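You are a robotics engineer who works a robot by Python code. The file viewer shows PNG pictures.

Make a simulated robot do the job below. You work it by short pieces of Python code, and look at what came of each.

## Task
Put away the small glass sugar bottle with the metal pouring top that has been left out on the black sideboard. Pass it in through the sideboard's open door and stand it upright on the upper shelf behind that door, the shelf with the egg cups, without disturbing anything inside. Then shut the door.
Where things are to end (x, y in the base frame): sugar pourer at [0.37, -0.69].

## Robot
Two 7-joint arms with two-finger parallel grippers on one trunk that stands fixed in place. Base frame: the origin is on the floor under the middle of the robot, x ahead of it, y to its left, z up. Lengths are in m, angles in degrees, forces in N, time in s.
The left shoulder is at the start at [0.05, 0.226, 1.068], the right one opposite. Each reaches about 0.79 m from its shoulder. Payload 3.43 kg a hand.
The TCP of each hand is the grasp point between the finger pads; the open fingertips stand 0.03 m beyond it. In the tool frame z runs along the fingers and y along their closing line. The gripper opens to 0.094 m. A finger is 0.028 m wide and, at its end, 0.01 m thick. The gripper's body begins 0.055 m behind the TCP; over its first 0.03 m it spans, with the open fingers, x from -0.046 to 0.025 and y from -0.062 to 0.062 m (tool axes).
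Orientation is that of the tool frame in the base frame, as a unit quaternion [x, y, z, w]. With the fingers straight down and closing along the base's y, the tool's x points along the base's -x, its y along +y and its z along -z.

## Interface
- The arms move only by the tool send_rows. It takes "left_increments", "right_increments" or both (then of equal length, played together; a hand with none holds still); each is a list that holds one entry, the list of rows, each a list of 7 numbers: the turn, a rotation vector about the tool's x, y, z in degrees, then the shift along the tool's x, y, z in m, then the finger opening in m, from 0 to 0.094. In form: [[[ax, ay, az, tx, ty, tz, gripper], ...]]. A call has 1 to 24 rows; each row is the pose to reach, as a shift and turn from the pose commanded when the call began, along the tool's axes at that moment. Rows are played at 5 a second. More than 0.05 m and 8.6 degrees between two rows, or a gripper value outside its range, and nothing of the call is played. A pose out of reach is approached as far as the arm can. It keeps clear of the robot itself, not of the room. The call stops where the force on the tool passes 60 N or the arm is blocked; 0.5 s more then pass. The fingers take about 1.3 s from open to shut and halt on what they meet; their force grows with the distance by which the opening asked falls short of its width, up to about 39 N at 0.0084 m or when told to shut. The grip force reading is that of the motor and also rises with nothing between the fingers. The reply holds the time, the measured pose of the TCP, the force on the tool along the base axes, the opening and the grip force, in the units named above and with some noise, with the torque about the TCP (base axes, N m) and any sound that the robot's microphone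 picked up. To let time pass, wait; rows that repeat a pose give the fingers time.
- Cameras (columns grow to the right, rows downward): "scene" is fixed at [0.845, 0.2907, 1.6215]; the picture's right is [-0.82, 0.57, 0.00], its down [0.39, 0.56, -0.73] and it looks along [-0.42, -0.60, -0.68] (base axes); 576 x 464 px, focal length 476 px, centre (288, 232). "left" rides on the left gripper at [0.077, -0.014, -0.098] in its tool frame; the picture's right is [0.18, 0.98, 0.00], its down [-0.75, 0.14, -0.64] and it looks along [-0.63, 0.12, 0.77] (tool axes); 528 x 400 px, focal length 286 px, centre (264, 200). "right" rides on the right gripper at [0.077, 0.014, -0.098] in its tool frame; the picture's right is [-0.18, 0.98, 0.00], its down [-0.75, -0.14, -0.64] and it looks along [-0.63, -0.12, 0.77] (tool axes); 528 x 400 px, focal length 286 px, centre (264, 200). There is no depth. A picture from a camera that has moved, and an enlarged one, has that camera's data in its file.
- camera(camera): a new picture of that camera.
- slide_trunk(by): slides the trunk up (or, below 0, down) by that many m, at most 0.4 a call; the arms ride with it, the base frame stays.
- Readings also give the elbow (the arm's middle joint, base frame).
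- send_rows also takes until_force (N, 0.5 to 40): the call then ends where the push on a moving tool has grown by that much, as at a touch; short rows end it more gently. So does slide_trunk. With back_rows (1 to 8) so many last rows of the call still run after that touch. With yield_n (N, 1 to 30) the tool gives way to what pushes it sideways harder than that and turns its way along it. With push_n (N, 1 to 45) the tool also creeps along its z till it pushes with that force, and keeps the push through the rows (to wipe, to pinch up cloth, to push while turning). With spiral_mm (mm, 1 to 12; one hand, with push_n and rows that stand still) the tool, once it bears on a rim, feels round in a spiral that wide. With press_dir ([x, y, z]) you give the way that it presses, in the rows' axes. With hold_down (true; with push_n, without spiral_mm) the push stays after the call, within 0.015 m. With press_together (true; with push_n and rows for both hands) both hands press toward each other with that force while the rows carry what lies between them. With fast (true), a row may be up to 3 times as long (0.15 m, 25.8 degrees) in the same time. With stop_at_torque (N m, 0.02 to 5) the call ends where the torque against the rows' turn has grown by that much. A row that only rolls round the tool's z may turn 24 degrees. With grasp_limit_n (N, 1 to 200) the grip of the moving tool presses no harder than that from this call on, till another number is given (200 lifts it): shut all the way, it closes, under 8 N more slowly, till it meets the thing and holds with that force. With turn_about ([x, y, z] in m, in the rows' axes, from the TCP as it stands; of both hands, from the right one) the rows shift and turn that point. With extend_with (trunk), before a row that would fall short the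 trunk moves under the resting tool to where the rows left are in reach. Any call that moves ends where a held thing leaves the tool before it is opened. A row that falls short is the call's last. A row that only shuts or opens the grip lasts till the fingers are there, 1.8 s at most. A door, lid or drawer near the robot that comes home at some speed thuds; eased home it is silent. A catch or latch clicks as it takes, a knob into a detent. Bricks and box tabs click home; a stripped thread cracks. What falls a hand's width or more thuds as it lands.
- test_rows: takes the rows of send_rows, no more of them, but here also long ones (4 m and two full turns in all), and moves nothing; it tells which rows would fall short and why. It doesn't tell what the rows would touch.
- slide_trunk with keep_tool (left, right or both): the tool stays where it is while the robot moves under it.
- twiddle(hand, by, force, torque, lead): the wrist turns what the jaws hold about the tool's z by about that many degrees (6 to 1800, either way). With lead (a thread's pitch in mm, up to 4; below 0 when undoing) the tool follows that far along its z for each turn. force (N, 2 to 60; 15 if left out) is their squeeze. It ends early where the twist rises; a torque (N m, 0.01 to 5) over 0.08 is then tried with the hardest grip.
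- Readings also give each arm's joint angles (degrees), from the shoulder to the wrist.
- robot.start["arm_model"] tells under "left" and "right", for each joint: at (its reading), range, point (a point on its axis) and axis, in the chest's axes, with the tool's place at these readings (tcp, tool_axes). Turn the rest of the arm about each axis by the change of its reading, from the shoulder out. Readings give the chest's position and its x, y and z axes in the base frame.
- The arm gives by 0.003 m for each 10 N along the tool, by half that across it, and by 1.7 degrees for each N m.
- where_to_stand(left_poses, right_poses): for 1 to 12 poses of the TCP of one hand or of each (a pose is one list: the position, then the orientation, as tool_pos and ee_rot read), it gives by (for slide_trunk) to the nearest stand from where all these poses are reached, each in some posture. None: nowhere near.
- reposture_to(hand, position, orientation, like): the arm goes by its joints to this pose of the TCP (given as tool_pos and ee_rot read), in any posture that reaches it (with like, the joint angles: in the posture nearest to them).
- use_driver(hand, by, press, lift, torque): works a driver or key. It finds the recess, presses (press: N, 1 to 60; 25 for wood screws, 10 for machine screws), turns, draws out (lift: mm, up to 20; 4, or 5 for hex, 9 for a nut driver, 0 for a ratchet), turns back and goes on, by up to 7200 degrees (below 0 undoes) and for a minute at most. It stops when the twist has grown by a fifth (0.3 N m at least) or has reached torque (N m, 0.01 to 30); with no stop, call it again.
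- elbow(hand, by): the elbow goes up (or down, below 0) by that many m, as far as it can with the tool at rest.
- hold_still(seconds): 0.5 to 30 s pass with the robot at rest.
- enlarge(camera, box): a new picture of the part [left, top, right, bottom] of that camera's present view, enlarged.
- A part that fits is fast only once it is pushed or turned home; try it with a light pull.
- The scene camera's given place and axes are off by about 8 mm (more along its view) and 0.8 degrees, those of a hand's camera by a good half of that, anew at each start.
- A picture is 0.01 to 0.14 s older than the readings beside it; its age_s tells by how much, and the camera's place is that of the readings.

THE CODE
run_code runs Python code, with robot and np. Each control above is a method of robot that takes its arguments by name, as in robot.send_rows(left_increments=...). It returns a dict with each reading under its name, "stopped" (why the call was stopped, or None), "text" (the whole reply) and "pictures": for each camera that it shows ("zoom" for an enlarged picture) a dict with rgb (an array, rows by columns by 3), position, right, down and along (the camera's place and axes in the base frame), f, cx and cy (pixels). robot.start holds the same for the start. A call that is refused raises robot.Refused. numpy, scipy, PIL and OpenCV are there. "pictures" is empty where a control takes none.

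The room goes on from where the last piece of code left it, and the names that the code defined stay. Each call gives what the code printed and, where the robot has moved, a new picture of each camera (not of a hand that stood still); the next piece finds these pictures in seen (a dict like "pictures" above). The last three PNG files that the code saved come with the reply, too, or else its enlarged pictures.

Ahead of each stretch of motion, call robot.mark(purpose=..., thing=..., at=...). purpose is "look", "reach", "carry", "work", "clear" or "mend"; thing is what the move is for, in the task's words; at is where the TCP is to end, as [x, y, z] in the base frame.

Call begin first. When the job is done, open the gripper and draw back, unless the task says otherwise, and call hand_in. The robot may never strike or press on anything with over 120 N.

Request:
begin()

```text
The code runs in /workdir/runs/start0.
clock: 0.0
left_tool_pos: [0.4028, -0.0789, 1.2349]
left_ee_rot: [-0.002, 1.0, 0.0, 0.0]
left_force: [0.3, 0.5, -0.7]
left_ft_torque: [0.01, 0.02, -0.04]
left_grip_width: 0.0939
left_gripper_force: 0.0
left_joint angles: [140.4, -16.4, -106.2, 31.5, -37.6, 115.2, -126.9]
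left_elbow: [0.2389, 0.1224, 1.2847]
right_tool_pos: [0.2518, -0.3226, 1.2438]
right_ee_rot: [-0.001, 1.0, 0.0, 0.0]
right_force: [0.0, -0.4, 0.1]
right_ft_torque: [-0.02, 0.01, 0.03]
right_grip_width: 0.094
right_gripper_force: 0.0
right_joint angles: [13.1, 136.8, 26.9, 96.0, -33.0, 115.2, -153.8]
right_elbow: [0.0182, -0.426, 1.2948]
trunk travel left (down, up): [-0.095, 0.172]
chest position: [-0.0002, 0.0011, 1.067]
chest axes: [[1.0, 0.0, 0.0], [0.0, 1.0, 0.0], [0.0, 0.0, 1.0]]
at 0 s; pictures: scene, right, left
```

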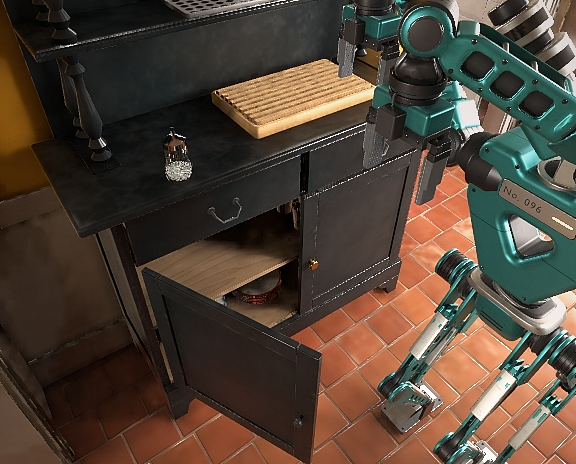

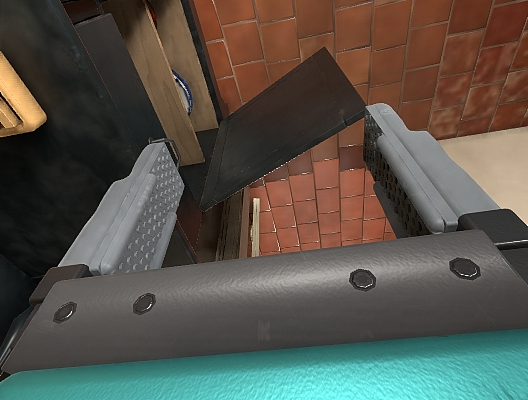

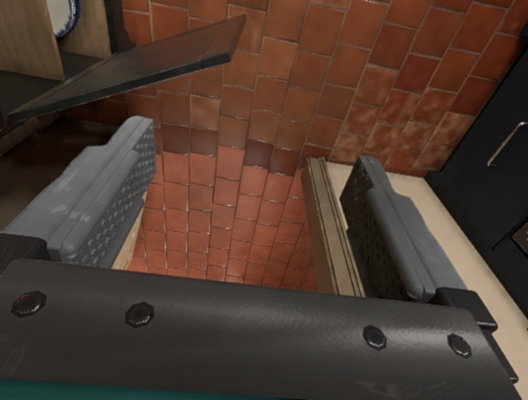

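```python
import json
from PIL import Image
s=robot.start
print(s.keys())
print(s['arm_model'])
for k,p in s['pictures'].items():
    print(k,{a:(b if a!='rgb' else b.shape) for a,b in p.items()})
P0=s['pictures']
Z={}
def zoom(cam,box,name):
    r=robot.enlarge(camera=cam,box=box)
    p=r['pictures']['zoom']; Z[name]=p
    Image.fromarray(p['rgb']).save(name+'.png')
    print(name,{a:(b if a!='rgb' else b.shape) for a,b in p.items()})
    return p
zoom('scene',[130,110,230,200],'z_bottle')
zoom('scene',[120,170,360,370],'z_inside')
zoom('scene',[120,250,360,464],'z_door')
```

```text
dict_keys(['stopped', 'text', 'clock', 'left_tool_pos', 'left_ee_rot', 'left_force', 'left_ft_torque', 'left_grip_width', 'left_gripper_force', 'left_joint angles', 'left_elbow', 'right_tool_pos', 'right_ee_rot', 'right_force', 'right_ft_torque', 'right_grip_width', 'right_gripper_force', 'right_joint angles', 'right_elbow', 'trunk travel left (down, up)', 'chest position', 'chest axes', 'pictures', 'arm_model'])
{'left': {'at': [140.41, -16.36, -106.21, 31.54, -37.6, 115.16, -126.85], 'range': [[-66.0, 170.0], [-23.0, 147.0], [-147.0, 147.0], [2.0, 144.0], [-164.0, 164.0], [-115.0, 115.0], [-172.0, 172.0]], 'point': [[0.05, 0.1612, 0.0], [0.05, 0.2256, 0.0], [0.1057, 0.2, 0.0674], [0.2366, 0.1216, 0.2169], [0.2935, 0.0665, 0.2715], [0.4021, -0.0779, 0.3571], [0.4022, -0.078, 0.3021]], 'axis': [[0.0, -1.0, 0.0], [-0.7706, 0.0, 0.6373], [-0.6115, 0.2816, -0.7394], [0.7901, 0.2679, -0.5514], [-0.5436, 0.722, -0.4281], [0.7989, 0.6015, 0.0], [-0.0019, 0.0026, 1.0]], 'slides': [False, False, False, False, False, False, False], 'tcp': [0.4025, -0.0784, 0.1671], 'tool_axes': [[-1.0, -0.0022, -0.0019], [-0.0022, 1.0, -0.0026], [0.0019, -0.0026, -1.0]]}, 'right': {'at': [13.05, 136.83, 26.88, 96.04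, -32.96, 115.16, -153.79], 'range': [[-66.0, 170.0], [-23.0, 147.0], [-147.0, 147.0], [2.0, 144.0], [-164.0, 164.0], [-115.0, 115.0], [-172.0, 172.0]], 'point': [[0.05, -0.1612, 0.0], [0.05, -0.2256, 0.0], [0.035, -0.288, 0.0647], [0.0159, -0.4269, 0.2259], [0.0907, -0.4022, 0.2811], [0.2531, -0.3223, 0.3661], [0.2531, -0.3223, 0.3111]], 'axis': [[0.0, -1.0, 0.0], [-0.9742, 0.0, -0.2258], [-0.1647, -0.6842, 0.7104], [-0.5782, 0.6505, 0.4924], [0.812, 0.3998, 0.4253], [-0.4418, 0.8971, 0.0], [0.0001, 0.0, -1.0]], 'slides': [False, False, False, False, False, False, False], 'tcp': [0.2531, -0.3223, 0.1761], 'tool_axes': [[-1.0, -0.0001, -0.0001], [-0.0001, 1.0, 0.0], [0.0001, 0.0, -1.0]]}}
scene {'position': array([0.845 , 0.2907, 1.6215]), 'right': array([-0.823,  0.568,  0.   ]), 'down': array([ 0.3868,  0.5605, -0.7323]), 'along': array([-0.4159, -0.6027, -0.681 ]), 'f': 476.1, 'cx': 288.0, 'cy': 232.0, 'age_s': 0.033, 'rgb': (464, 576, 3)}
right {'position': array([ 0.1766, -0.3077,  1.3424]), 'right': array([0.1844, 0.9828, 0.0011]), 'down': array([ 0.7539, -0.1421,  0.6416]), 'along': array([ 0.6307, -0.1175, -0.7671]), 'f': 286.1, 'cx': 264.0, 'cy': 200.0, 'age_s': 0.041, 'rgb': (400, 528, 3)}
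left {'position': array([ 0.3264, -0.0922,  1.3325]), 'right': array([-0.186 ,  0.9826, -0.0028]), 'down': array([0.752 , 0.1442, 0.6433]), 'along': array([ 0.6324,  0.1176, -0.7657]), 'f': 286.1, 'cx': 264.0, 'cy': 200.0, 'age_s': 0.02, 'rgb': (400, 528, 3)}
z_bottle {'position': array([0.845 , 0.2907, 1.6215]), 'right': array([-0.823,  0.568,  0.   ]), 'down': array([ 0.3868,  0.5605, -0.7323]), 'along': array([-0.4159, -0.6027, -0.681 ]), 'f': 2454.7, 'cx': 844.8, 'cy': 629.0, 'age_s': 0.033, 'rgb': (464, 576, 3)}
z_inside {'position': array([0.845 , 0.2907, 1.6215]), 'right': array([-0.823,  0.568,  0.   ]), 'down': array([ 0.3868,  0.5605, -0.7323]), 'along': array([-0.4159, -0.6027, -0.681 ]), 'f': 1104.6, 'cx': 399.4, 'cy': 143.8, 'age_s': 0.033, 'rgb': (464, 576, 3)}
z_door {'position': array([0.845 , 0.2907, 1.6215]), 'right': array([-0.823,  0.568,  0.   ]), 'down': array([ 0.3868,  0.5605, -0.7323]), 'along': array([-0.4159, -0.6027, -0.681 ]), 'f': 1032.3, 'cx': 392.1, 'cy': -39.0, 'age_s': 0.033, 'rgb': (464, 576, 3)}
at 0 s; pictures: z_bottle.png, z_inside.png, z_door.png
```

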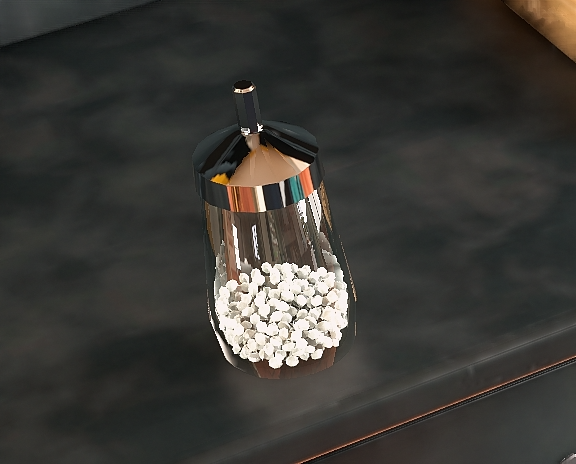

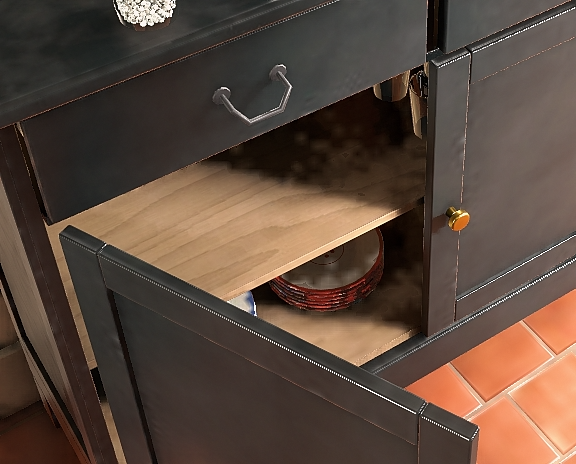

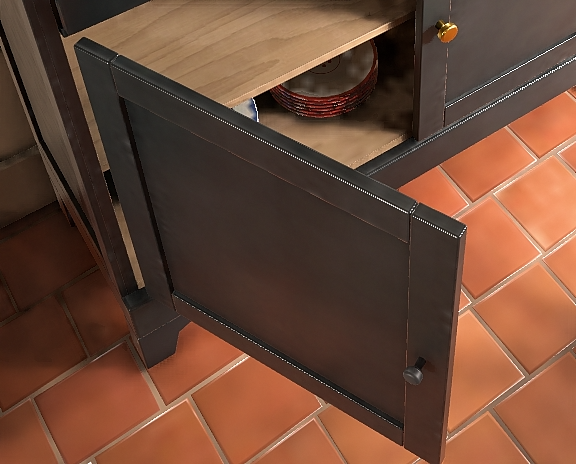

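```python
zoom('right',[40,0,260,170],'r1')
zoom('right',[170,30,390,220],'r2')
zoom('left',[0,0,260,160],'l1')
```

```text
r1 {'position': array([ 0.1766, -0.3077,  1.3424]), 'right': array([0.1844, 0.9828, 0.0011]), 'down': array([ 0.7539, -0.1421,  0.6416]), 'along': array([ 0.6307, -0.1175, -0.7671]), 'f': 673.1, 'cx': 532.2, 'cy': 470.6, 'age_s': 0.041, 'rgb': (400, 528, 3)}
r2 {'position': array([ 0.1766, -0.3077,  1.3424]), 'right': array([0.1844, 0.9828, 0.0011]), 'down': array([ 0.7539, -0.1421,  0.6416]), 'along': array([ 0.6307, -0.1175, -0.7671]), 'f': 602.2, 'cx': 230.3, 'cy': 357.9, 'age_s': 0.041, 'rgb': (400, 528, 3)}
l1 {'position': array([ 0.3264, -0.0922,  1.3325]), 'right': array([-0.186 ,  0.9826, -0.0028]), 'down': array([0.752 , 0.1442, 0.6433]), 'along': array([ 0.6324,  0.1176, -0.7657]), 'f': 580.9, 'cx': 536.1, 'cy': 406.2, 'age_s': 0.02, 'rgb': (400, 528, 3)}
at 0 s; pictures: r1.png, r2.png, l1.png
```

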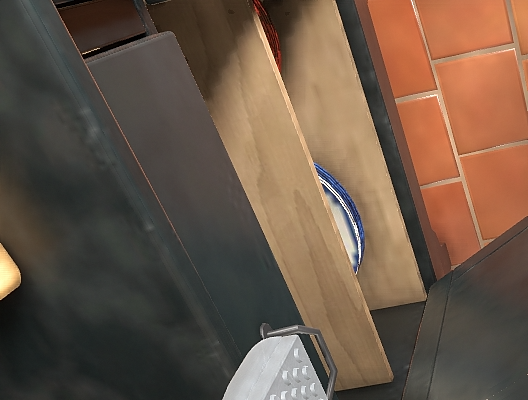

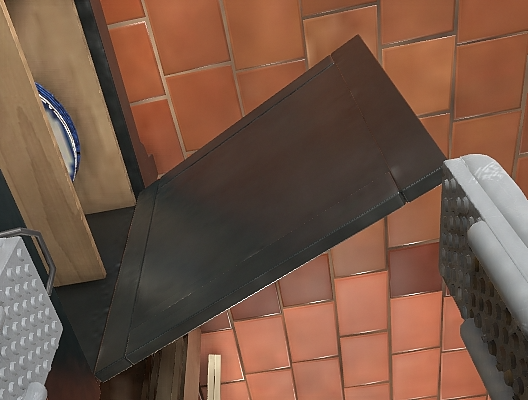

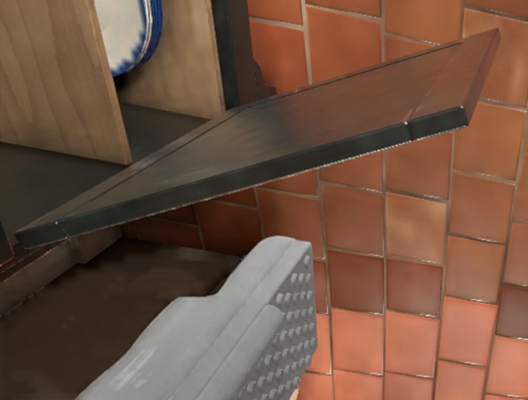

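```python
np.set_printoptions(precision=4,suppress=True)
def ray(p,uv):
    d=np.array(p['along'])+np.array(p['right'])*(uv[0]-p['cx'])/p['f']+np.array(p['down'])*(uv[1]-p['cy'])/p['f']
    return np.array(p['position']),d/np.linalg.norm(d)
def tri(*obs):
    A=np.zeros((3,3));b=np.zeros(3);R=[]
    for p,uv in obs:
        if isinstance(p,str): p=Z[p]
        o,d=ray(p,uv);M=np.eye(3)-np.outer(d,d);A+=M;b+=M@o;R.append((o,M))
    x=np.linalg.solve(A,b)
    return x,np.array([np.linalg.norm(M@(x-o)) for o,M in R])
def onp(p,uv,ax,v):
    if isinstance(p,str): p=Z[p]
    o,d=ray(p,uv);return o+d*(v-o[ax])/d[ax]
def proj(p,X):
    if isinstance(p,str): p=Z[p]
    v=np.array(X)-p['position'];z=v@p['along']
    return np.array([p['cx']+p['f']*(v@p['right'])/z,p['cy']+p['f']*(v@p['down'])/z])
Z['S']=P0['scene'];Z['R']=P0['right'];Z['L']=P0['left']
print('door top free seam outer',tri(('z_door',(411,211)),('r2',(407,201)),('l1',(411,139))))
print('door top free seam inner',tri(('z_door',(417,203)),('r2',(400,192)),('l1',(407,122))))
print('door top free outer',tri(('z_door',(460,236)),('l1',(469,124))))
print('door top free inner',tri(('z_door',(466,225)),('l1',(463,106))))
print('door top hinge outer',tri(('z_door',(75,45)),('r2',(101,382)),('l1',(22,249))))
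print('door top hinge inner',tri(('z_door',(83,38)),('r2',(94,371)),('l1',(15,233))))
print('door bottom free inner',tri(('r2',(358,34)),('l1',(498,28))))
print('shelf corner front/hinge side',tri(('r2',(105,275)),('l1',(130,163))))
print('bottom shelf corner',tri(('r2',(135,205)),('l1',(224,118))))
print('drawer handle base r',tri(('z_inside',(279,72)),('r1',(266,330))))
print('drawer lower r corner',tri(('z_inside',(427,62)),('r1',(173,33))))
```

```text
door top free seam outer (array([ 0.4996, -0.1772,  0.7419]), array([0.0003, 0.0089, 0.0091]))
door top free seam inner (array([ 0.4879, -0.1831,  0.7383]), array([0.0003, 0.0071, 0.0072]))
door top free outer (array([ 0.481 , -0.1256,  0.7498]), array([0.0026, 0.0026]))
door top free inner (array([ 0.4675, -0.1331,  0.7472]), array([0.0024, 0.0024]))
door top hinge outer (array([ 0.6895, -0.5819,  0.7418]), array([0.0028, 0.0076, 0.01  ]))
door top hinge inner (array([ 0.6759, -0.5896,  0.7351]), array([0.0005, 0.0092, 0.0092]))
door bottom free inner (array([ 0.476 , -0.1288,  0.1209]), array([0.0102, 0.0102]))
shelf corner front/hinge side (array([ 0.7091, -0.6368,  0.4275]), array([0.0097, 0.0097]))
bottom shelf corner (array([ 0.716 , -0.6193,  0.1361]), array([0.0078, 0.0078]))
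drawer handle base r (array([ 0.4058, -0.5812,  0.8303]), array([0.0028, 0.0028]))
drawer lower r corner (array([ 0.1983, -0.5834,  0.7505]), array([0.0012, 0.0012]))
at 0 s; pictures: none, as the robot has not moved
```

```python
zoom('scene',[20,120,200,290],'s1')
zoom('scene',[250,170,350,280],'s2')
zoom('scene',[260,100,440,310],'s3')
```

```text
s1 {'position': array([0.845 , 0.2907, 1.6215]), 'right': array([-0.823,  0.568,  0.   ]), 'down': array([ 0.3868,  0.5605, -0.7323]), 'along': array([-0.4159, -0.6027, -0.681 ]), 'f': 1299.5, 'cx': 773.8, 'cy': 305.7, 'age_s': 0.033, 'rgb': (464, 576, 3)}
s2 {'position': array([0.845 , 0.2907, 1.6215]), 'right': array([-0.823,  0.568,  0.   ]), 'down': array([ 0.3868,  0.5605, -0.7323]), 'along': array([-0.4159, -0.6027, -0.681 ]), 'f': 2008.4, 'cx': 237.4, 'cy': 261.5, 'age_s': 0.033, 'rgb': (464, 576, 3)}
s3 {'position': array([0.845 , 0.2907, 1.6215]), 'right': array([-0.823,  0.568,  0.   ]), 'down': array([ 0.3868,  0.5605, -0.7323]), 'along': array([-0.4159, -0.6027, -0.681 ]), 'f': 1052.0, 'cx': 151.0, 'cy': 291.7, 'age_s': 0.033, 'rgb': (464, 576, 3)}
at 0 s; pictures: s1.png, s2.png, s3.png
```

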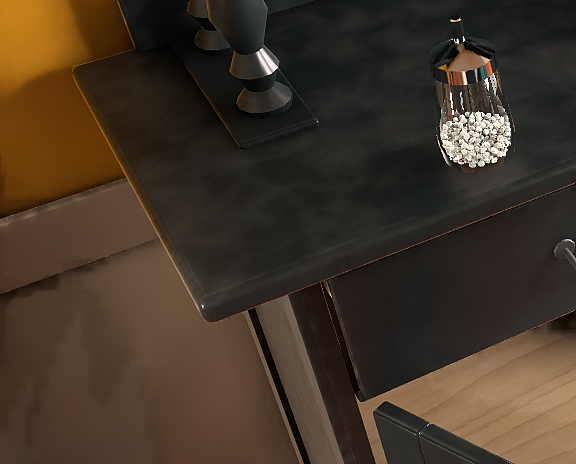

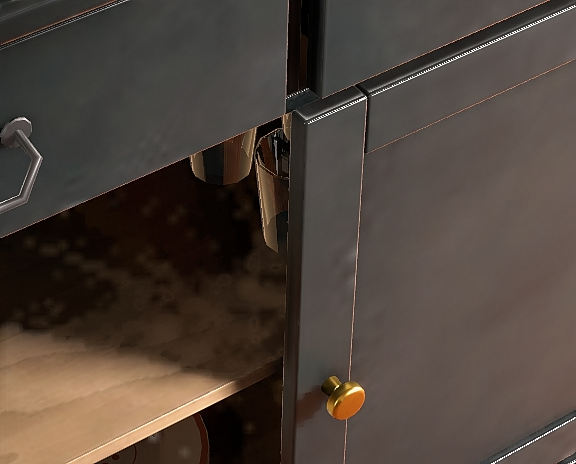

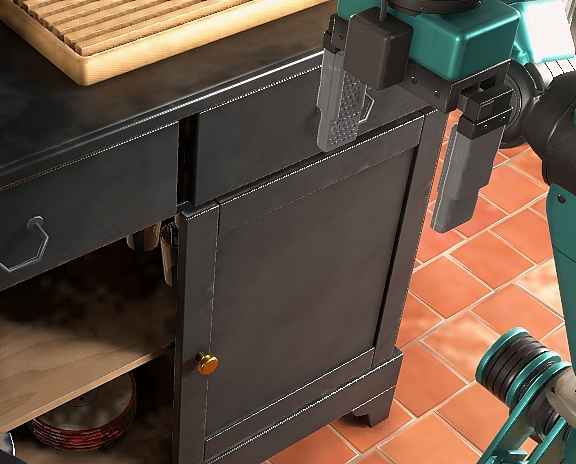

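```python
yf=-0.585
for n,(p,uv) in dict(drawLL=('s1',(362,401)),drawUL=('s1',(330,280)),drawLR=('s2',(286,114)),door2TL=('s2',(303,122)),door2TR=('s3',(424,117)),door2BL=('z_inside',(428,335)),door2BR=('s3',(392,355)),knobbase=('s2',(331,386)),h1=('z_inside',(222,96)),h2=('z_inside',(279,72))).items():
    print(n,onp(p,uv,1,yf))
print('foot L',onp('z_door',(147,368),2,0),onp('z_door',(176,352),2,0))
print('foot R',onp('s3',(371,427),2,0),onp('s3',(388,417),2,0))
for z in (0.9,0.92,0.94):
    print(z,'top corner',onp('s1',(207,312),2,z),'back',onp('s1',(74,68),2,z),'edge',onp('s3',(300,60),2,z),onp('s3',(200,95),2,z),'bottle base',onp('z_bottle',(288,335),2,z))
for z in (0.42,0.44,0.46):
    print(z,'shelf edge',onp('z_inside',(225,296),2,z),onp('z_inside',(420,200),2,z),'cups',onp('s2',(222,168),2,z),onp('s2',(290,236),2,z))
    print('   r',onp('r1',(250,0),2,z),onp('r1',(387,381),2,z),'l',onp('l1',(128,163),2,z),onp('l1',(88,0),2,z))
zoom('scene',[200,50,380,150],'s4')
zoom('right',[0,0,180,200],'r3')
zoom('right',[130,120,290,270],'r4')
```

```text
drawLL [ 0.6953 -0.585   0.7539]
drawUL [ 0.6905 -0.585   0.8989]
drawLR [ 0.1999 -0.585   0.7498]
door2TL [ 0.1849 -0.585   0.7359]
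door2TR [-0.2628 -0.585   0.7282]
door2BL [ 0.1846 -0.585   0.1808]
door2BR [-0.3147 -0.585   0.1747]
knobbase [ 0.1491 -0.585   0.4468]
h1 [ 0.4786 -0.585   0.8298]
h2 [ 0.4061 -0.585   0.8303]
foot L [ 0.7313 -0.5731  0.    ] [ 0.6807 -0.571   0.    ]
foot R [-0.2809 -0.5708  0.    ] [-0.327  -0.5704  0.    ]
0.9 top corner [ 0.787  -0.6028  0.9   ] back [ 0.7877 -1.0428  0.9   ] edge [-0.0125 -0.6057  0.9   ] [ 0.1467 -0.6124  0.9   ] bottle base [ 0.5099 -0.6806  0.9   ]
0.92 top corner [ 0.7886 -0.578   0.92  ] back [ 0.7893 -1.0059  0.92  ] edge [ 0.0113 -0.5809  0.92  ] [ 0.1661 -0.5874  0.92  ] bottle base [ 0.5192 -0.6536  0.92  ]
0.94 top corner [ 0.7902 -0.5532  0.94  ] back [ 0.7909 -0.9689  0.94  ] edge [ 0.0351 -0.556   0.94  ] [ 0.1854 -0.5624  0.94  ] bottle base [ 0.5285 -0.6267  0.94  ]
0.42 shelf edge [ 0.4875 -0.6546  0.42  ] [ 0.1565 -0.6521  0.42  ] cups [ 0.0508 -0.8852  0.42  ] [ 0.0537 -0.7735  0.42  ]
   r [ 0.1965 -0.634   0.42  ] [ 0.7072 -0.6437  0.42  ] l [ 0.7223 -0.6514  0.42  ] [ 0.5144 -0.6496  0.42  ]
0.44 shelf edge [ 0.4934 -0.6388  0.44  ] [ 0.168  -0.6364  0.44  ] cups [ 0.064  -0.8657  0.44  ] [ 0.0669 -0.7558  0.44  ]
   r [ 0.1961 -0.6269  0.44  ] [ 0.6957 -0.6364  0.44  ] l [ 0.7137 -0.6391  0.44  ] [ 0.5103 -0.6374  0.44  ]
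0.46 shelf edge [ 0.4994 -0.6231  0.46  ] [ 0.1794 -0.6207  0.46  ] cups [ 0.0773 -0.8461  0.46  ] [ 0.0801 -0.7381  0.46  ]
   r [ 0.1957 -0.6198  0.46  ] [ 0.6842 -0.6291  0.46  ] l [ 0.705  -0.6269  0.46  ] [ 0.5062 -0.6252  0.46  ]
s4 {'position': array([0.845 , 0.2907, 1.6215]), 'right': array([-0.823,  0.568,  0.   ]), 'down': array([ 0.3868,  0.5605, -0.7323]), 'along': array([-0.4159, -0.6027, -0.681 ]), 'f': 1523.6, 'cx': 281.6, 'cy': 654.4, 'age_s': 0.033, 'rgb': (464, 576, 3)}
r3 {'position': array([ 0.1766, -0.3077,  1.3424]), 'right': array([0.1844, 0.9828, 0.0011]), 'down': array([ 0.7539, -0.1421,  0.6416]), 'along': array([ 0.6307, -0.1175, -0.7671]), 'f': 572.1, 'cx': 528.0, 'cy': 400.0, 'age_s': 0.041, 'rgb': (400, 528, 3)}
r4 {'position': array([ 0.1766, -0.3077,  1.3424]), 'right': array([0.1844, 0.9828, 0.0011]), 'down': array([ 0.7539, -0.1421,  0.6416]), 'along': array([ 0.6307, -0.1175, -0.7671]), 'f': 762.8, 'cx': 408.0, 'cy': 213.3, 'age_s': 0.041, 'rgb': (400, 528, 3)}
at 0 s; pictures: s4.png, r3.png, r4.png
```

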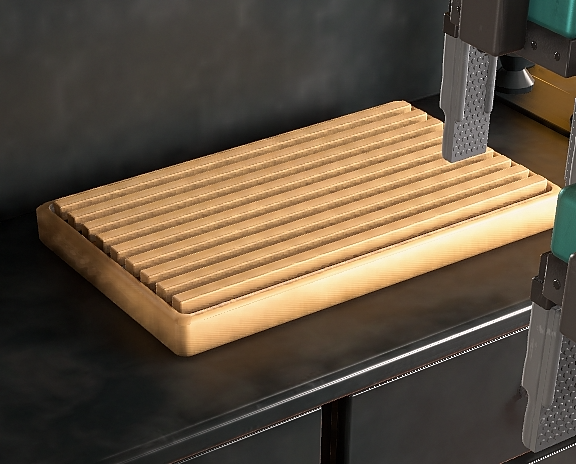

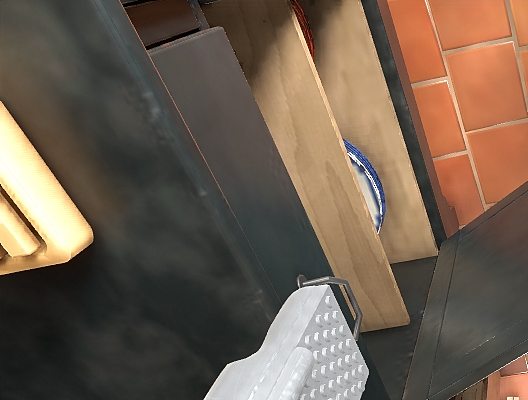

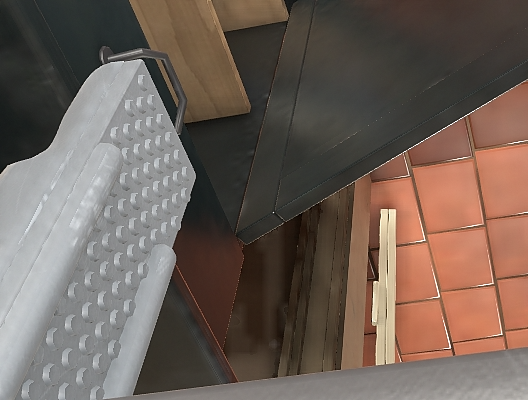

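```python
print('board corner',tri(('s4',(186,355)),('r3',(93,240))))
for z in (0.92,0.93,0.94):
    print(z,'edge r',onp('r3',(148,55),2,z-0.015),onp('r3',(230,215),2,z-0.015),'edge s',onp('s1',(330,277),2,z-0.022),onp('s1',(570,186),2,z-0.022))
    b=onp('z_bottle',(289,333),2,z); print('base',b)
    o,d=ray(Z['z_bottle'],(244,86)); t=((b-o)[:2]@d[:2])/(d[:2]@d[:2]); print('tip',o+t*d)
    o,d=ray(Z['z_bottle'],(256,153)); t=((b-o)[:2]@d[:2])/(d[:2]@d[:2]); print('captop',o+t*d,'dia',127/2454.7*(t*d@Z['S']['along']))
    o,d=ray(Z['z_bottle'],(260,178)); t=((b-o)[:2]@d[:2])/(d[:2]@d[:2]); print('capbot',o+t*d)
    o,d=ray(Z['z_bottle'],(281,305)); t=((b-o)[:2]@d[:2])/(d[:2]@d[:2]); print('belly',o+t*d,'dia',150/2454.7*(t*d@Z['S']['along']))
from scipy.spatial.transform import Rotation as Rot, Slerp
AM=robot.start['arm_model']
def fk(hand,q,chest):
    m=AM[hand];R=np.eye(3);t=np.zeros(3);pts=[]
    for i in range(7):
        p=np.array(m['point'][i]);a=np.array(m['axis'][i]);a=a/np.linalg.norm(a)
        pts.append(R@p+t)
        Ri=Rot.from_rotvec(a*np.radians(q[i]-m['at'][i])).as_matrix()
        t=R@(p-Ri@p)+t;R=R@Ri
    c=np.array(chest)
    return R@np.array(m['tcp'])+t+c,R@np.array(m['tool_axes']).T,np.array(pts)+c
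print(fk('right',s['right_joint angles'],s['chest position']))
print(fk('right',[0]*7,s['chest position']))
zoom('scene',[150,120,205,190],'zb2')
zoom('scene',[320,0,480,210],'zg')
zoom('scene',[380,0,576,230],'zg2')
```

```text
board corner (array([ 0.2925, -0.6499,  0.9478]), array([0.0011, 0.0011]))
0.92 edge r [ 0.1969 -0.567   0.905 ] [ 0.3071 -0.5694  0.905 ] edge s [ 0.689  -0.5898  0.898 ] [ 0.4648 -0.5859  0.898 ]
base [ 0.5181 -0.6549  0.92  ]
tip [ 0.5174 -0.6546  1.0548]
captop [ 0.5177 -0.6547  1.0203] dia 0.05770430336773216
capbot [ 0.518  -0.6548  1.0071]
belly [ 0.5193 -0.6553  0.9367] dia 0.07161619482805906
0.93 edge r [ 0.1964 -0.5611  0.915 ] [ 0.3041 -0.5634  0.915 ] edge s [ 0.6911 -0.5776  0.908 ] [ 0.47   -0.5738  0.908 ]
base [ 0.5228 -0.6414  0.93  ]
tip [ 0.5221 -0.6411  1.0628]
captop [ 0.5223 -0.6412  1.0289] dia 0.056881718857857165
capbot [ 0.5226 -0.6413  1.0159]
belly [ 0.5239 -0.6418  0.9464] dia 0.07059529397520006
0.94 edge r [ 0.196  -0.5552  0.925 ] [ 0.3011 -0.5575  0.925 ] edge s [ 0.6933 -0.5654  0.918 ] [ 0.4753 -0.5617  0.918 ]
base [ 0.5274 -0.6279  0.94  ]
tip [ 0.5267 -0.6277  1.0709]
captop [ 0.527  -0.6277  1.0375] dia 0.05605913434798214
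capbot [ 0.5273 -0.6278  1.0247]
belly [ 0.5286 -0.6283  0.9562] dia 0.06957439312234107
(array([ 0.2527, -0.3214,  1.2434]), array([[-1.    ,  0.    ,  0.0013],
       [ 0.    ,  1.    , -0.    ],
       [-0.0013, -0.    , -1.    ]]), array([[ 0.0498, -0.1601,  1.067 ],
       [ 0.0498, -0.2245,  1.067 ],
       [ 0.0348, -0.2869,  1.1317],
       [ 0.0155, -0.4259,  1.2928],
       [ 0.0902, -0.4013,  1.3481],
       [ 0.2525, -0.3214,  1.4334],
       [ 0.2526, -0.3214,  1.3784]]))
(array([ 0.0498, -0.2244,  0.2791]), array([[-1.    ,  0.    , -0.0001],
       [ 0.    ,  1.    ,  0.    ],
       [ 0.0001,  0.    , -1.    ]]), array([[ 0.0498, -0.1601,  1.067 ],
       [ 0.0498, -0.2245,  1.067 ],
       [ 0.0498, -0.2244,  0.9759],
       [ 0.0698, -0.2245,  0.7632],
       [ 0.0498, -0.2245,  0.6691],
       [ 0.0498, -0.2244,  0.4691],
       [ 0.0498, -0.2244,  0.4141]]))
zb2 {'position': array([0.845 , 0.2907, 1.6215]), 'right': array([-0.823,  0.568,  0.   ]), 'down': array([ 0.3868,  0.5605, -0.7323]), 'along': array([-0.4159, -0.6027, -0.681 ]), 'f': 3156.0, 'cx': 1020.5, 'cy': 742.4, 'age_s': 0.033, 'rgb': (464, 576, 3)}
zg {'position': array([0.845 , 0.2907, 1.6215]), 'right': array([-0.823,  0.568,  0.   ]), 'down': array([ 0.3868,  0.5605, -0.7323]), 'along': array([-0.4159, -0.6027, -0.681 ]), 'f': 1052.0, 'cx': 40.5, 'cy': 512.6, 'age_s': 0.033, 'rgb': (464, 576, 3)}
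zg2 {'position': array([0.845 , 0.2907, 1.6215]), 'right': array([-0.823,  0.568,  0.   ]), 'down': array([ 0.3868,  0.5605, -0.7323]), 'along': array([-0.4159, -0.6027, -0.681 ]), 'f': 960.5, 'cx': -5.0, 'cy': 468.0, 'age_s': 0.033, 'rgb': (464, 576, 3)}
at 0 s; pictures: zb2.png, zg.png, zg2.png
```

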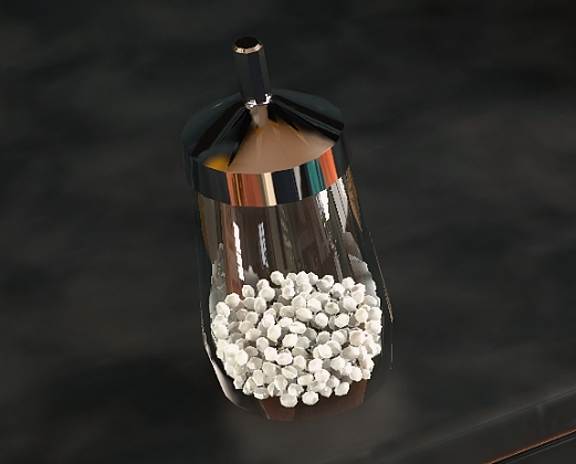

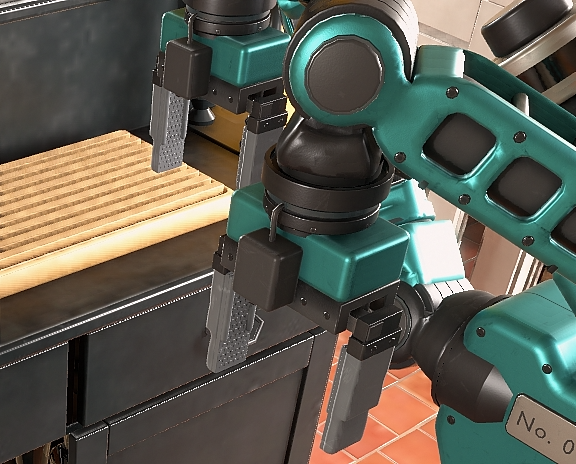

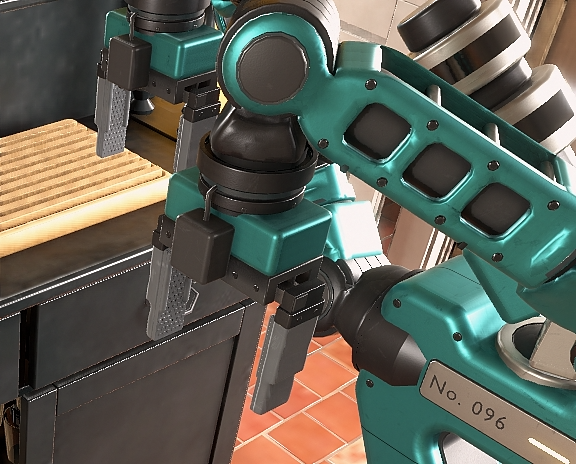

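```python
import cv2
def draw(name,pts,out,lines=None):
    p=Z[name] if isinstance(name,str) else name
    im=cv2.resize(np.ascontiguousarray(p['rgb']),None,fx=2,fy=2,interpolation=cv2.INTER_CUBIC)
    for X in pts:
        u=proj(p,X)*2
        cv2.circle(im,(int(round(u[0])),int(round(u[1]))),2,(255,0,255),-1)
    for L in (lines or []):
        U=np.array([proj(p,X)*2 for X in L]).round().astype(np.int32)
        cv2.polylines(im,[U],False,(0,255,0),1)
    Image.fromarray(im).save(out)
pts=[]
for h in ('left','right'):
    p=np.array(s[h+'_tool_pos']);R=Rot.from_quat(s[h+'_ee_rot']).as_matrix()
    for x in(-.014,.014):
        for y in(-.057,-.047,.047,.057):
            pts.append(p+R@[x,y,.03])
draw('zg',pts,'chk.png')
def ori(head,pitch,camup=True):
    # head: azimuth of the fingers (deg from +x), pitch: below horizontal
    h=np.radians(head);a=np.radians(pitch)
    z=np.array([np.cos(h)*np.cos(a),np.sin(h)*np.cos(a),-np.sin(a)])
    x=np.array([np.cos(h)*np.sin(a),np.sin(h)*np.sin(a),np.cos(a)])
    if not camup:x=-x
    return np.array([x,np.cross(z,x),z]).T
def q4(R): return list(map(float,Rot.from_matrix(R).as_quat()))
for pitch in (15,25,35,45):
    for hg,hp in ((-50,-60),(-60,-70),(-70,-80)):
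        r1=robot.where_to_stand(right_poses=[[0.527,-0.628,1.0]+q4(ori(hg,pitch))])
        r2=robot.where_to_stand(right_poses=[[0.37,-0.69,0.5]+q4(ori(hp,pitch))])
        print(pitch,hg,hp,r1['text'],'|',r2['text'])
```

```text
15 -50 -60 by: 0.0 | by: None
15 -60 -70 by: 0.0 | by: None
15 -70 -80 by: 0.0 | by: None
25 -50 -60 by: 0.0 | by: None
25 -60 -70 by: 0.0 | by: None
25 -70 -80 by: 0.0 | by: None
35 -50 -60 by: 0.0 | by: None
35 -60 -70 by: 0.0 | by: None
35 -70 -80 by: 0.0 | by: None
45 -50 -60 by: 0.0 | by: None
45 -60 -70 by: 0.0 | by: None
45 -70 -80 by: 0.0 | by: None
at 0 s; pictures: scene, chk.png
```

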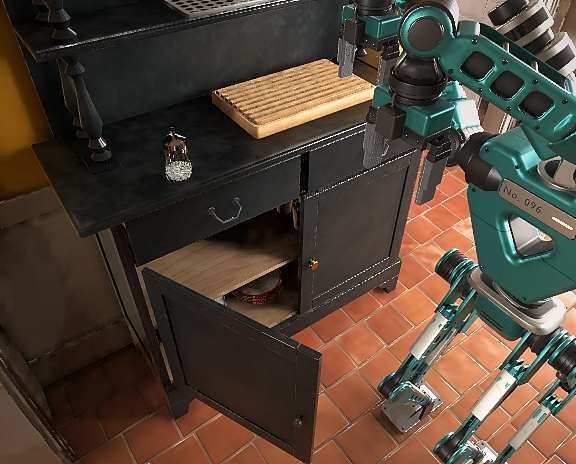

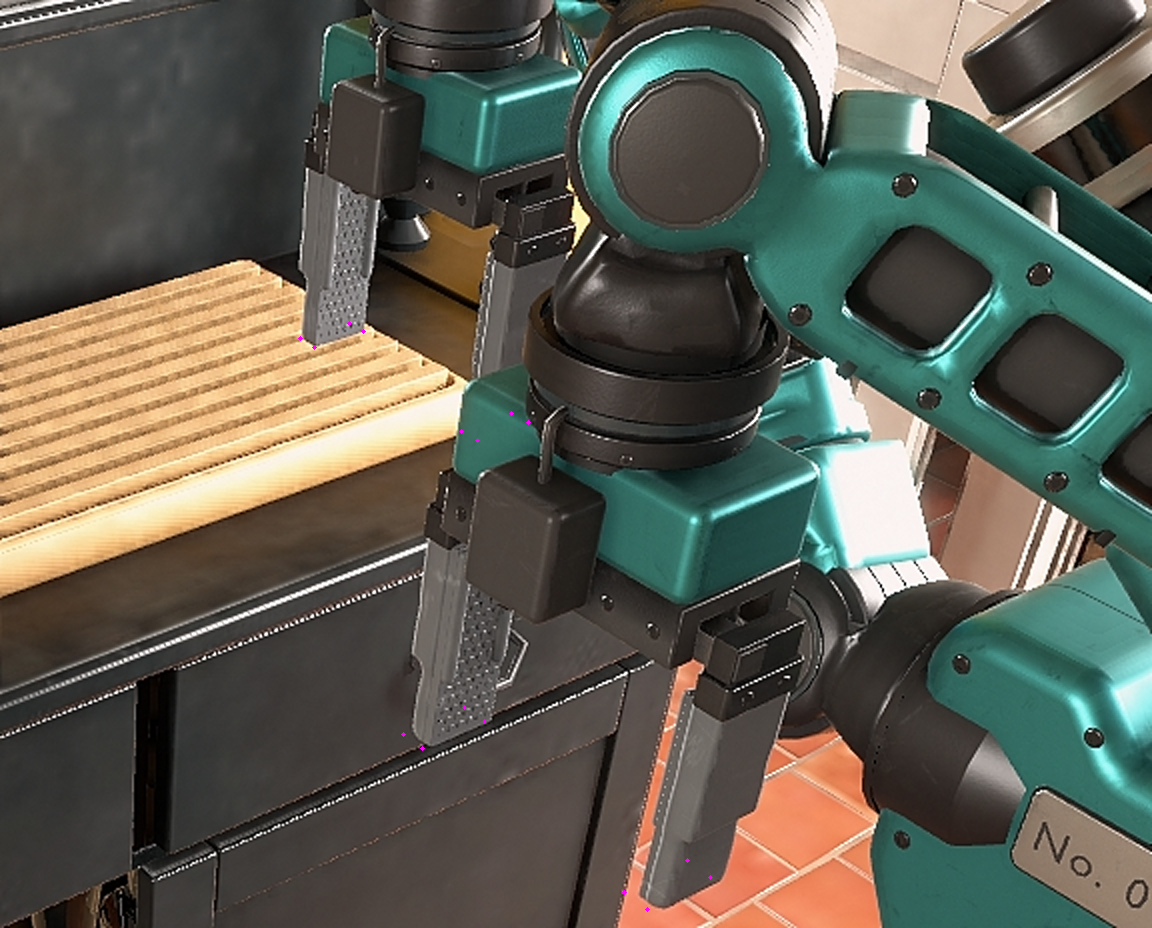

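```python
for z in (0.5,0.53,0.56):
  for pitch in (30,45,55,65):
    out=[]
    for hp in (-45,-60,-75,-90):
      for cu in (True,False):
        r2=robot.where_to_stand(right_poses=[[0.37,-0.69,z]+q4(ori(hp,pitch,cu))])
        out.append((hp,cu,r2.get('by')))
    print(z,pitch,out)
print(r2)
```

```text
0.5 30 [(-45, True, None), (-45, False, None), (-60, True, None), (-60, False, None), (-75, True, None), (-75, False, None), (-90, True, None), (-90, False, None)]
0.5 45 [(-45, True, None), (-45, False, None), (-60, True, None), (-60, False, None), (-75, True, None), (-75, False, None), (-90, True, None), (-90, False, None)]
0.5 55 [(-45, True, None), (-45, False, None), (-60, True, None), (-60, False, None), (-75, True, None), (-75, False, None), (-90, True, None), (-90, False, None)]
0.5 65 [(-45, True, None), (-45, False, None), (-60, True, None), (-60, False, None), (-75, True, None), (-75, False, None), (-90, True, None), (-90, False, None)]
0.53 30 [(-45, True, None), (-45, False, None), (-60, True, None), (-60, False, None), (-75, True, None), (-75, False, None), (-90, True, None), (-90, False, None)]
0.53 45 [(-45, True, None), (-45, False, None), (-60, True, None), (-60, False, None), (-75, True, None), (-75, False, None), (-90, True, None), (-90, False, None)]
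0.53 55 [(-45, True, None), (-45, False, None), (-60, True, None), (-60, False, None), (-75, True, None), (-75, False, None), (-90, True, None), (-90, False, None)]
0.53 65 [(-45, True, None), (-45, False, None), (-60, True, None), (-60, False, None), (-75, True, None), (-75, False, None), (-90, True, None), (-90, False, None)]
0.56 30 [(-45, True, None), (-45, False, None), (-60, True, None), (-60, False, None), (-75, True, None), (-75, False, None), (-90, True, None), (-90, False, None)]
0.56 45 [(-45, True, None), (-45, False, None), (-60, True, None), (-60, False, None), (-75, True, None), (-75, False, None), (-90, True, None), (-90, False, None)]
0.56 55 [(-45, True, None), (-45, False, None), (-60, True, None), (-60, False, None), (-75, True, None), (-75, False, None), (-90, True, None), (-90, False, None)]
0.56 65 [(-45, True, None), (-45, False, None), (-60, True, None), (-60, False, None), (-75, True, None), (-75, False, None), (-90, True, None), (-90, False, None)]
{'stopped': None, 'text': 'by: None', 'by': None, 'pictures': {}}
at 0 s; pictures: scene
```

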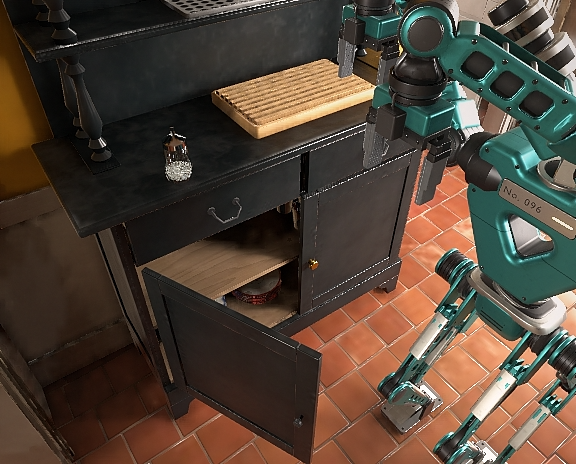

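```python
def rows_from(p0,R0,poses):
    out=[]
    for p,R,g in poses:
        rv=Rot.from_matrix(R0.T@R).as_rotvec(degrees=True); t=R0.T@(np.array(p)-p0)
        out.append([float(v) for v in (*rv,*t,g)])
    return out
cur={h:(np.array(s[h+'_tool_pos']),Rot.from_quat(s[h+'_ee_rot']).as_matrix()) for h in('left','right')}
p0,R0=cur['right']
for cu in (True,False):
    poses=[([0.45,-0.52,1.1],ori(-55,35,cu),.094),([0.527,-0.628,1.0],ori(-55,35,cu),.094),([0.4,-0.45,1.03],ori(-55,35,cu),.094),([0.33,-0.46,0.8],ori(-55,35,cu),.094),([0.33,-0.46,0.56],ori(-55,35,cu),.094),([0.35,-0.6,0.56],ori(-55,35,cu),.094),([0.37,-0.69,0.56],ori(-55,35,cu),.094),([0.37,-0.69,0.5],ori(-55,35,cu),.094)]
    r=robot.test_rows(right_increments=[rows_from(p0,R0,poses)])
    print(cu,{k:v for k,v in r.items() if k!='pictures'})
for P in ([0.37,-0.69,0.6],[0.37,-0.69,0.7],[0.37,-0.69,0.8],[0.37,-0.6,0.5],[0.37,-0.5,0.5],[0.3,-0.4,0.5],[0.3,-0.4,0.4],[0.3,-0.4,0.35]):
    print(P,robot.where_to_stand(right_poses=[P+q4(ori(-55,45))])['text'])
```

```text
True {'stopped': None, 'text': 'right hand would fall short: row 1, 2, 3, 4, 5, 6, 7, 8 (row 1: joint 6, 7 at its end (1 is at the shoulder); short by 0.275 m and 115.0 degrees; the last pose is in reach with the trunk moved by -0.05 m; with extend_with the robot looks for a place from which the rows are in reach)', 'right hand would fall short': 'row 1, 2, 3, 4, 5, 6, 7, 8 (row 1: joint 6, 7 at its end (1 is at the shoulder); short by 0.275 m and 115.0 degrees; the last pose is in reach with the trunk moved by -0.05 m; with extend_with the robot looks for a place from which the rows are in reach)'}
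False {'stopped': None, 'text': 'right hand would fall short: row 5, 6, 7, 8 (row 5: joint 1, 5 at its end (1 is at the shoulder); short by 0.19 m and 0.0 degrees; the last pose is in reach with the trunk moved by -0.05 m; with extend_with the robot looks for a place from which the rows are in reach)', 'right hand would fall short': 'row 5, 6, 7, 8 (row 5: joint 1, 5 at its end (1 is at the shoulder); short by 0.19 m and 0.0 degrees; the last pose is in reach with the trunk moved by -0.05 m; with extend_with the robot looks for a place from which the rows are in reach)'}
[0.37, -0.69, 0.6] by: 0.0
[0.37, -0.69, 0.7] by: 0.0
[0.37, -0.69, 0.8] by: 0.0
[0.37, -0.6, 0.5] by: 0.0
[0.37, -0.5, 0.5] by: 0.0
[0.3, -0.4, 0.5] by: 0.0
[0.3, -0.4, 0.4] by: 0.0
[0.3, -0.4, 0.35] by: None
at 0 s; pictures: scene
```

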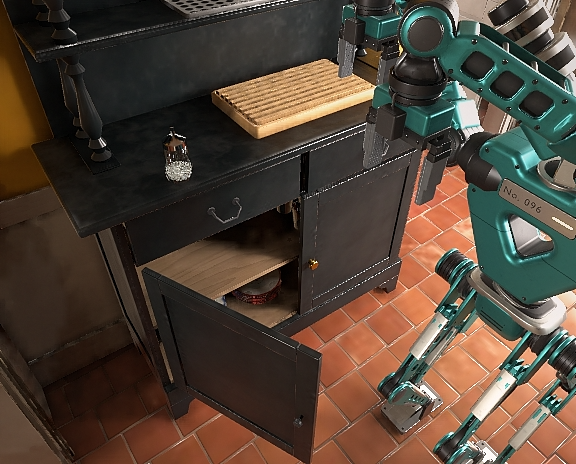

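```python
from scipy.optimize import least_squares
RG=np.array(AM['right']['range'])
def ik(p,R,q0,chz=1.067,w=1e-4):
    def f(q):
        t,Rt,_=fk('right',q,[0,0.001,chz])
        return np.r_[t-p,0.3*Rot.from_matrix(R.T@Rt).as_rotvec(),w*np.radians(q-q0)]
    q0=np.array(q0,float)
    r=least_squares(f,np.clip(q0,RG[:,0]+.5,RG[:,1]-.5),bounds=(RG[:,0],RG[:,1]),max_nfev=60)
    return r.x,np.linalg.norm(r.fun[:6])
def ik_sw(p,R,sw,q0,chz=1.067):
    S=np.array([0.05,-0.2246,chz]);W=np.array(p)-0.19*R[:,2];u=(W-S)/np.linalg.norm(W-S)
    dn=np.array([0,0,-1.])+u*u[2];dn/=np.linalg.norm(dn);rt=np.cross(dn,u)
    e=dn*np.cos(np.radians(sw))+rt*np.sin(np.radians(sw))
    def f(q):
        t,Rt,pt=fk('right',q,[0,0.001,chz]);v=pt[3]-S;v-=u*(v@u);v/=np.linalg.norm(v)
        return np.r_[t-p,0.3*Rot.from_matrix(R.T@Rt).as_rotvec(),0.1*(v-e)]
    r=least_squares(f,np.clip(np.array(q0,float),RG[:,0]+.5,RG[:,1]-.5),bounds=(RG[:,0],RG[:,1]),max_nfev=60)
    return r.x,np.linalg.norm(r.fun)
np.set_printoptions(precision=3,suppress=True,linewidth=160)
for nm,p,chz in (('pre',[0.45,-0.525,1.08],1.067),('grasp',[0.527,-0.628,1.0],1.067),('out',[0.40,-0.47,1.02],1.067),('low',[0.33,-0.48,0.6],0.98),('place',[0.37,-0.69,0.5],0.98)):
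    for sw in (0,30,60,90):
        for seed in ([40,20,-30,80,0,-40,0],[40,20,-30,80,-90,40,90],[40,20,-30,80,120,40,-120]):
            q,e=ik_sw(np.array(p),ori(-55,32,False),sw,seed,chz)
            if e<1e-3: print(nm,sw,q.round(0),fk('right',q,[0,0,chz])[2][3])
```

```text
pre 0 [  50.   23.   18.  112.  -23. -108.    7.] [ 0.274 -0.348  0.902]
pre 0 [  50.   23.   18.  112.  -23. -108.    7.] [ 0.274 -0.348  0.902]
pre 30 [  44.   47.    4.  112.    3. -113.   33.] [ 0.209 -0.447  0.932]
pre 30 [  44.   47.    4.  112.    3. -113.   33.] [ 0.209 -0.447  0.932]
pre 60 [  51.   71.  -20.  112.   28. -106.   59.] [ 0.144 -0.51   1.014]
pre 60 [  51.   71.  -20.  112.   28. -106.   59.] [ 0.144 -0.51   1.014]
pre 90 [ 153.   78. -138.  112.   48.  -91.   79.] [ 0.097 -0.521  1.126]
pre 90 [-27. 102.  43. 112.  48. -91.  79.] [ 0.097 -0.521  1.126]
grasp 0 [ 47.  27.  23.  84. -17. -81.  14.] [ 0.258 -0.372  0.9  ]
grasp 0 [ 47.  27.  23.  84. -17. -81.  14.] [ 0.258 -0.372  0.9  ]
grasp 0 [  47.   27.   23.   84.  163.   81. -166.] [ 0.258 -0.372  0.9  ]
grasp 30 [ 42.  47.   4.  84.   3. -83.  34.] [ 0.203 -0.447  0.925]
grasp 30 [ 42.  47.   4.  84.   3. -83.  34.] [ 0.203 -0.447  0.925]
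grasp 60 [ 48.  66. -25.  84.  22. -79.  54.] [ 0.161 -0.499  0.992]
grasp 60 [ 48.  66. -25.  84.  22. -79.  54.] [ 0.161 -0.499  0.992]
grasp 90 [ 103.   76. -100.   84.   39.  -69.   72.] [ 0.141 -0.516  1.084]
grasp 90 [ 103.   76. -100.   84.   39.  -69.   72.] [ 0.141 -0.516  1.084]
out 0 [  35.   14.   19.  131.  -28. -111.    7.] [ 0.233 -0.306  0.837]
out 0 [  35.   14.   19.  131.  -28. -111.    7.] [ 0.233 -0.306  0.837]
out 60 [  25.   67.   -2.  131.   23. -114.   67.] [ 0.119 -0.505  0.967]
out 60 [  25.   67.   -2.  131.   23. -114.   67.] [ 0.119 -0.505  0.967]
out 90 [ -26.   95.   36.  131.   42. -100.   91.] [ 0.082 -0.527  1.096]
out 90 [ -26.   95.   36.  131.   42. -100.   91.] [ 0.082 -0.527  1.096]
low 0 [-14.  -9.  32. 114. -27. -44.  32.] [-0.008 -0.187  0.684]
low 0 [-14.  -9.  32. 114. -27. -44.  32.] [-0.008 -0.187  0.684]
low 0 [ -14.   -9.   32.  114.  153.   44. -148.] [-0.008 -0.187  0.684]
low 30 [-24.  13.  15. 114. -30. -57.  61.] [-0.053 -0.301  0.704]
low 30 [-24.  13.  15. 114. -30. -57.  61.] [-0.053 -0.301  0.704]
low 30 [ -24.   13.   15.  114.  150.   57. -119.] [-0.053 -0.301  0.704]
low 60 [-28.  38.  -0. 114. -25. -69.  86.] [-0.044 -0.412  0.759]
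low 60 [-28.  38.  -0. 114. -25. -69.  86.] [-0.044 -0.412  0.759]
low 60 [-28.  38.  -0. 114. 154.  69. -94.] [-0.044 -0.412  0.759]
low 90 [-20.  62. -23. 114. -17. -78. 111.] [ 0.016 -0.491  0.834]
low 90 [-20.  62. -23. 114. -17. -78. 111.] [ 0.016 -0.491  0.834]
low 90 [-20.  62. -23. 114. 163.  78. -69.] [ 0.016 -0.491  0.834]
place 0 [ 12.  17.  54.  52.   2. -15.  -3.] [ 0.122 -0.331  0.703]
place 0 [ 12.  17.  54.  52.   2. -15.  -3.] [ 0.122 -0.331  0.703]
place 30 [  3.  27.  30.  52. -17. -17.  46.] [ 0.081 -0.372  0.715]
place 30 [  3.  27.  30.  52. -17. -17.  46.] [ 0.081 -0.372  0.715]
place 30 [   3.   27.   30.   53.  163.   17. -134.] [ 0.081 -0.372  0.715]
place 60 [ -2.  39.   6.  53. -25. -22.  83.] [ 0.062 -0.419  0.745]
place 60 [ -2.  39.   6.  53. -25. -22.  83.] [ 0.062 -0.419  0.745]
place 60 [ -2.  39.   6.  53. 155.  23. -97.] [ 0.062 -0.419  0.745]
place 90 [  1.  52. -23.  53. -24. -28. 111.] [ 0.072 -0.46   0.787]
place 90 [  1.  52. -23.  53. -24. -28. 111.] [ 0.072 -0.46   0.787]
place 90 [  1.  52. -23.  53. 156.  28. -69.] [ 0.072 -0.46   0.787]
at 0 s; pictures: none, as the robot has not moved
```

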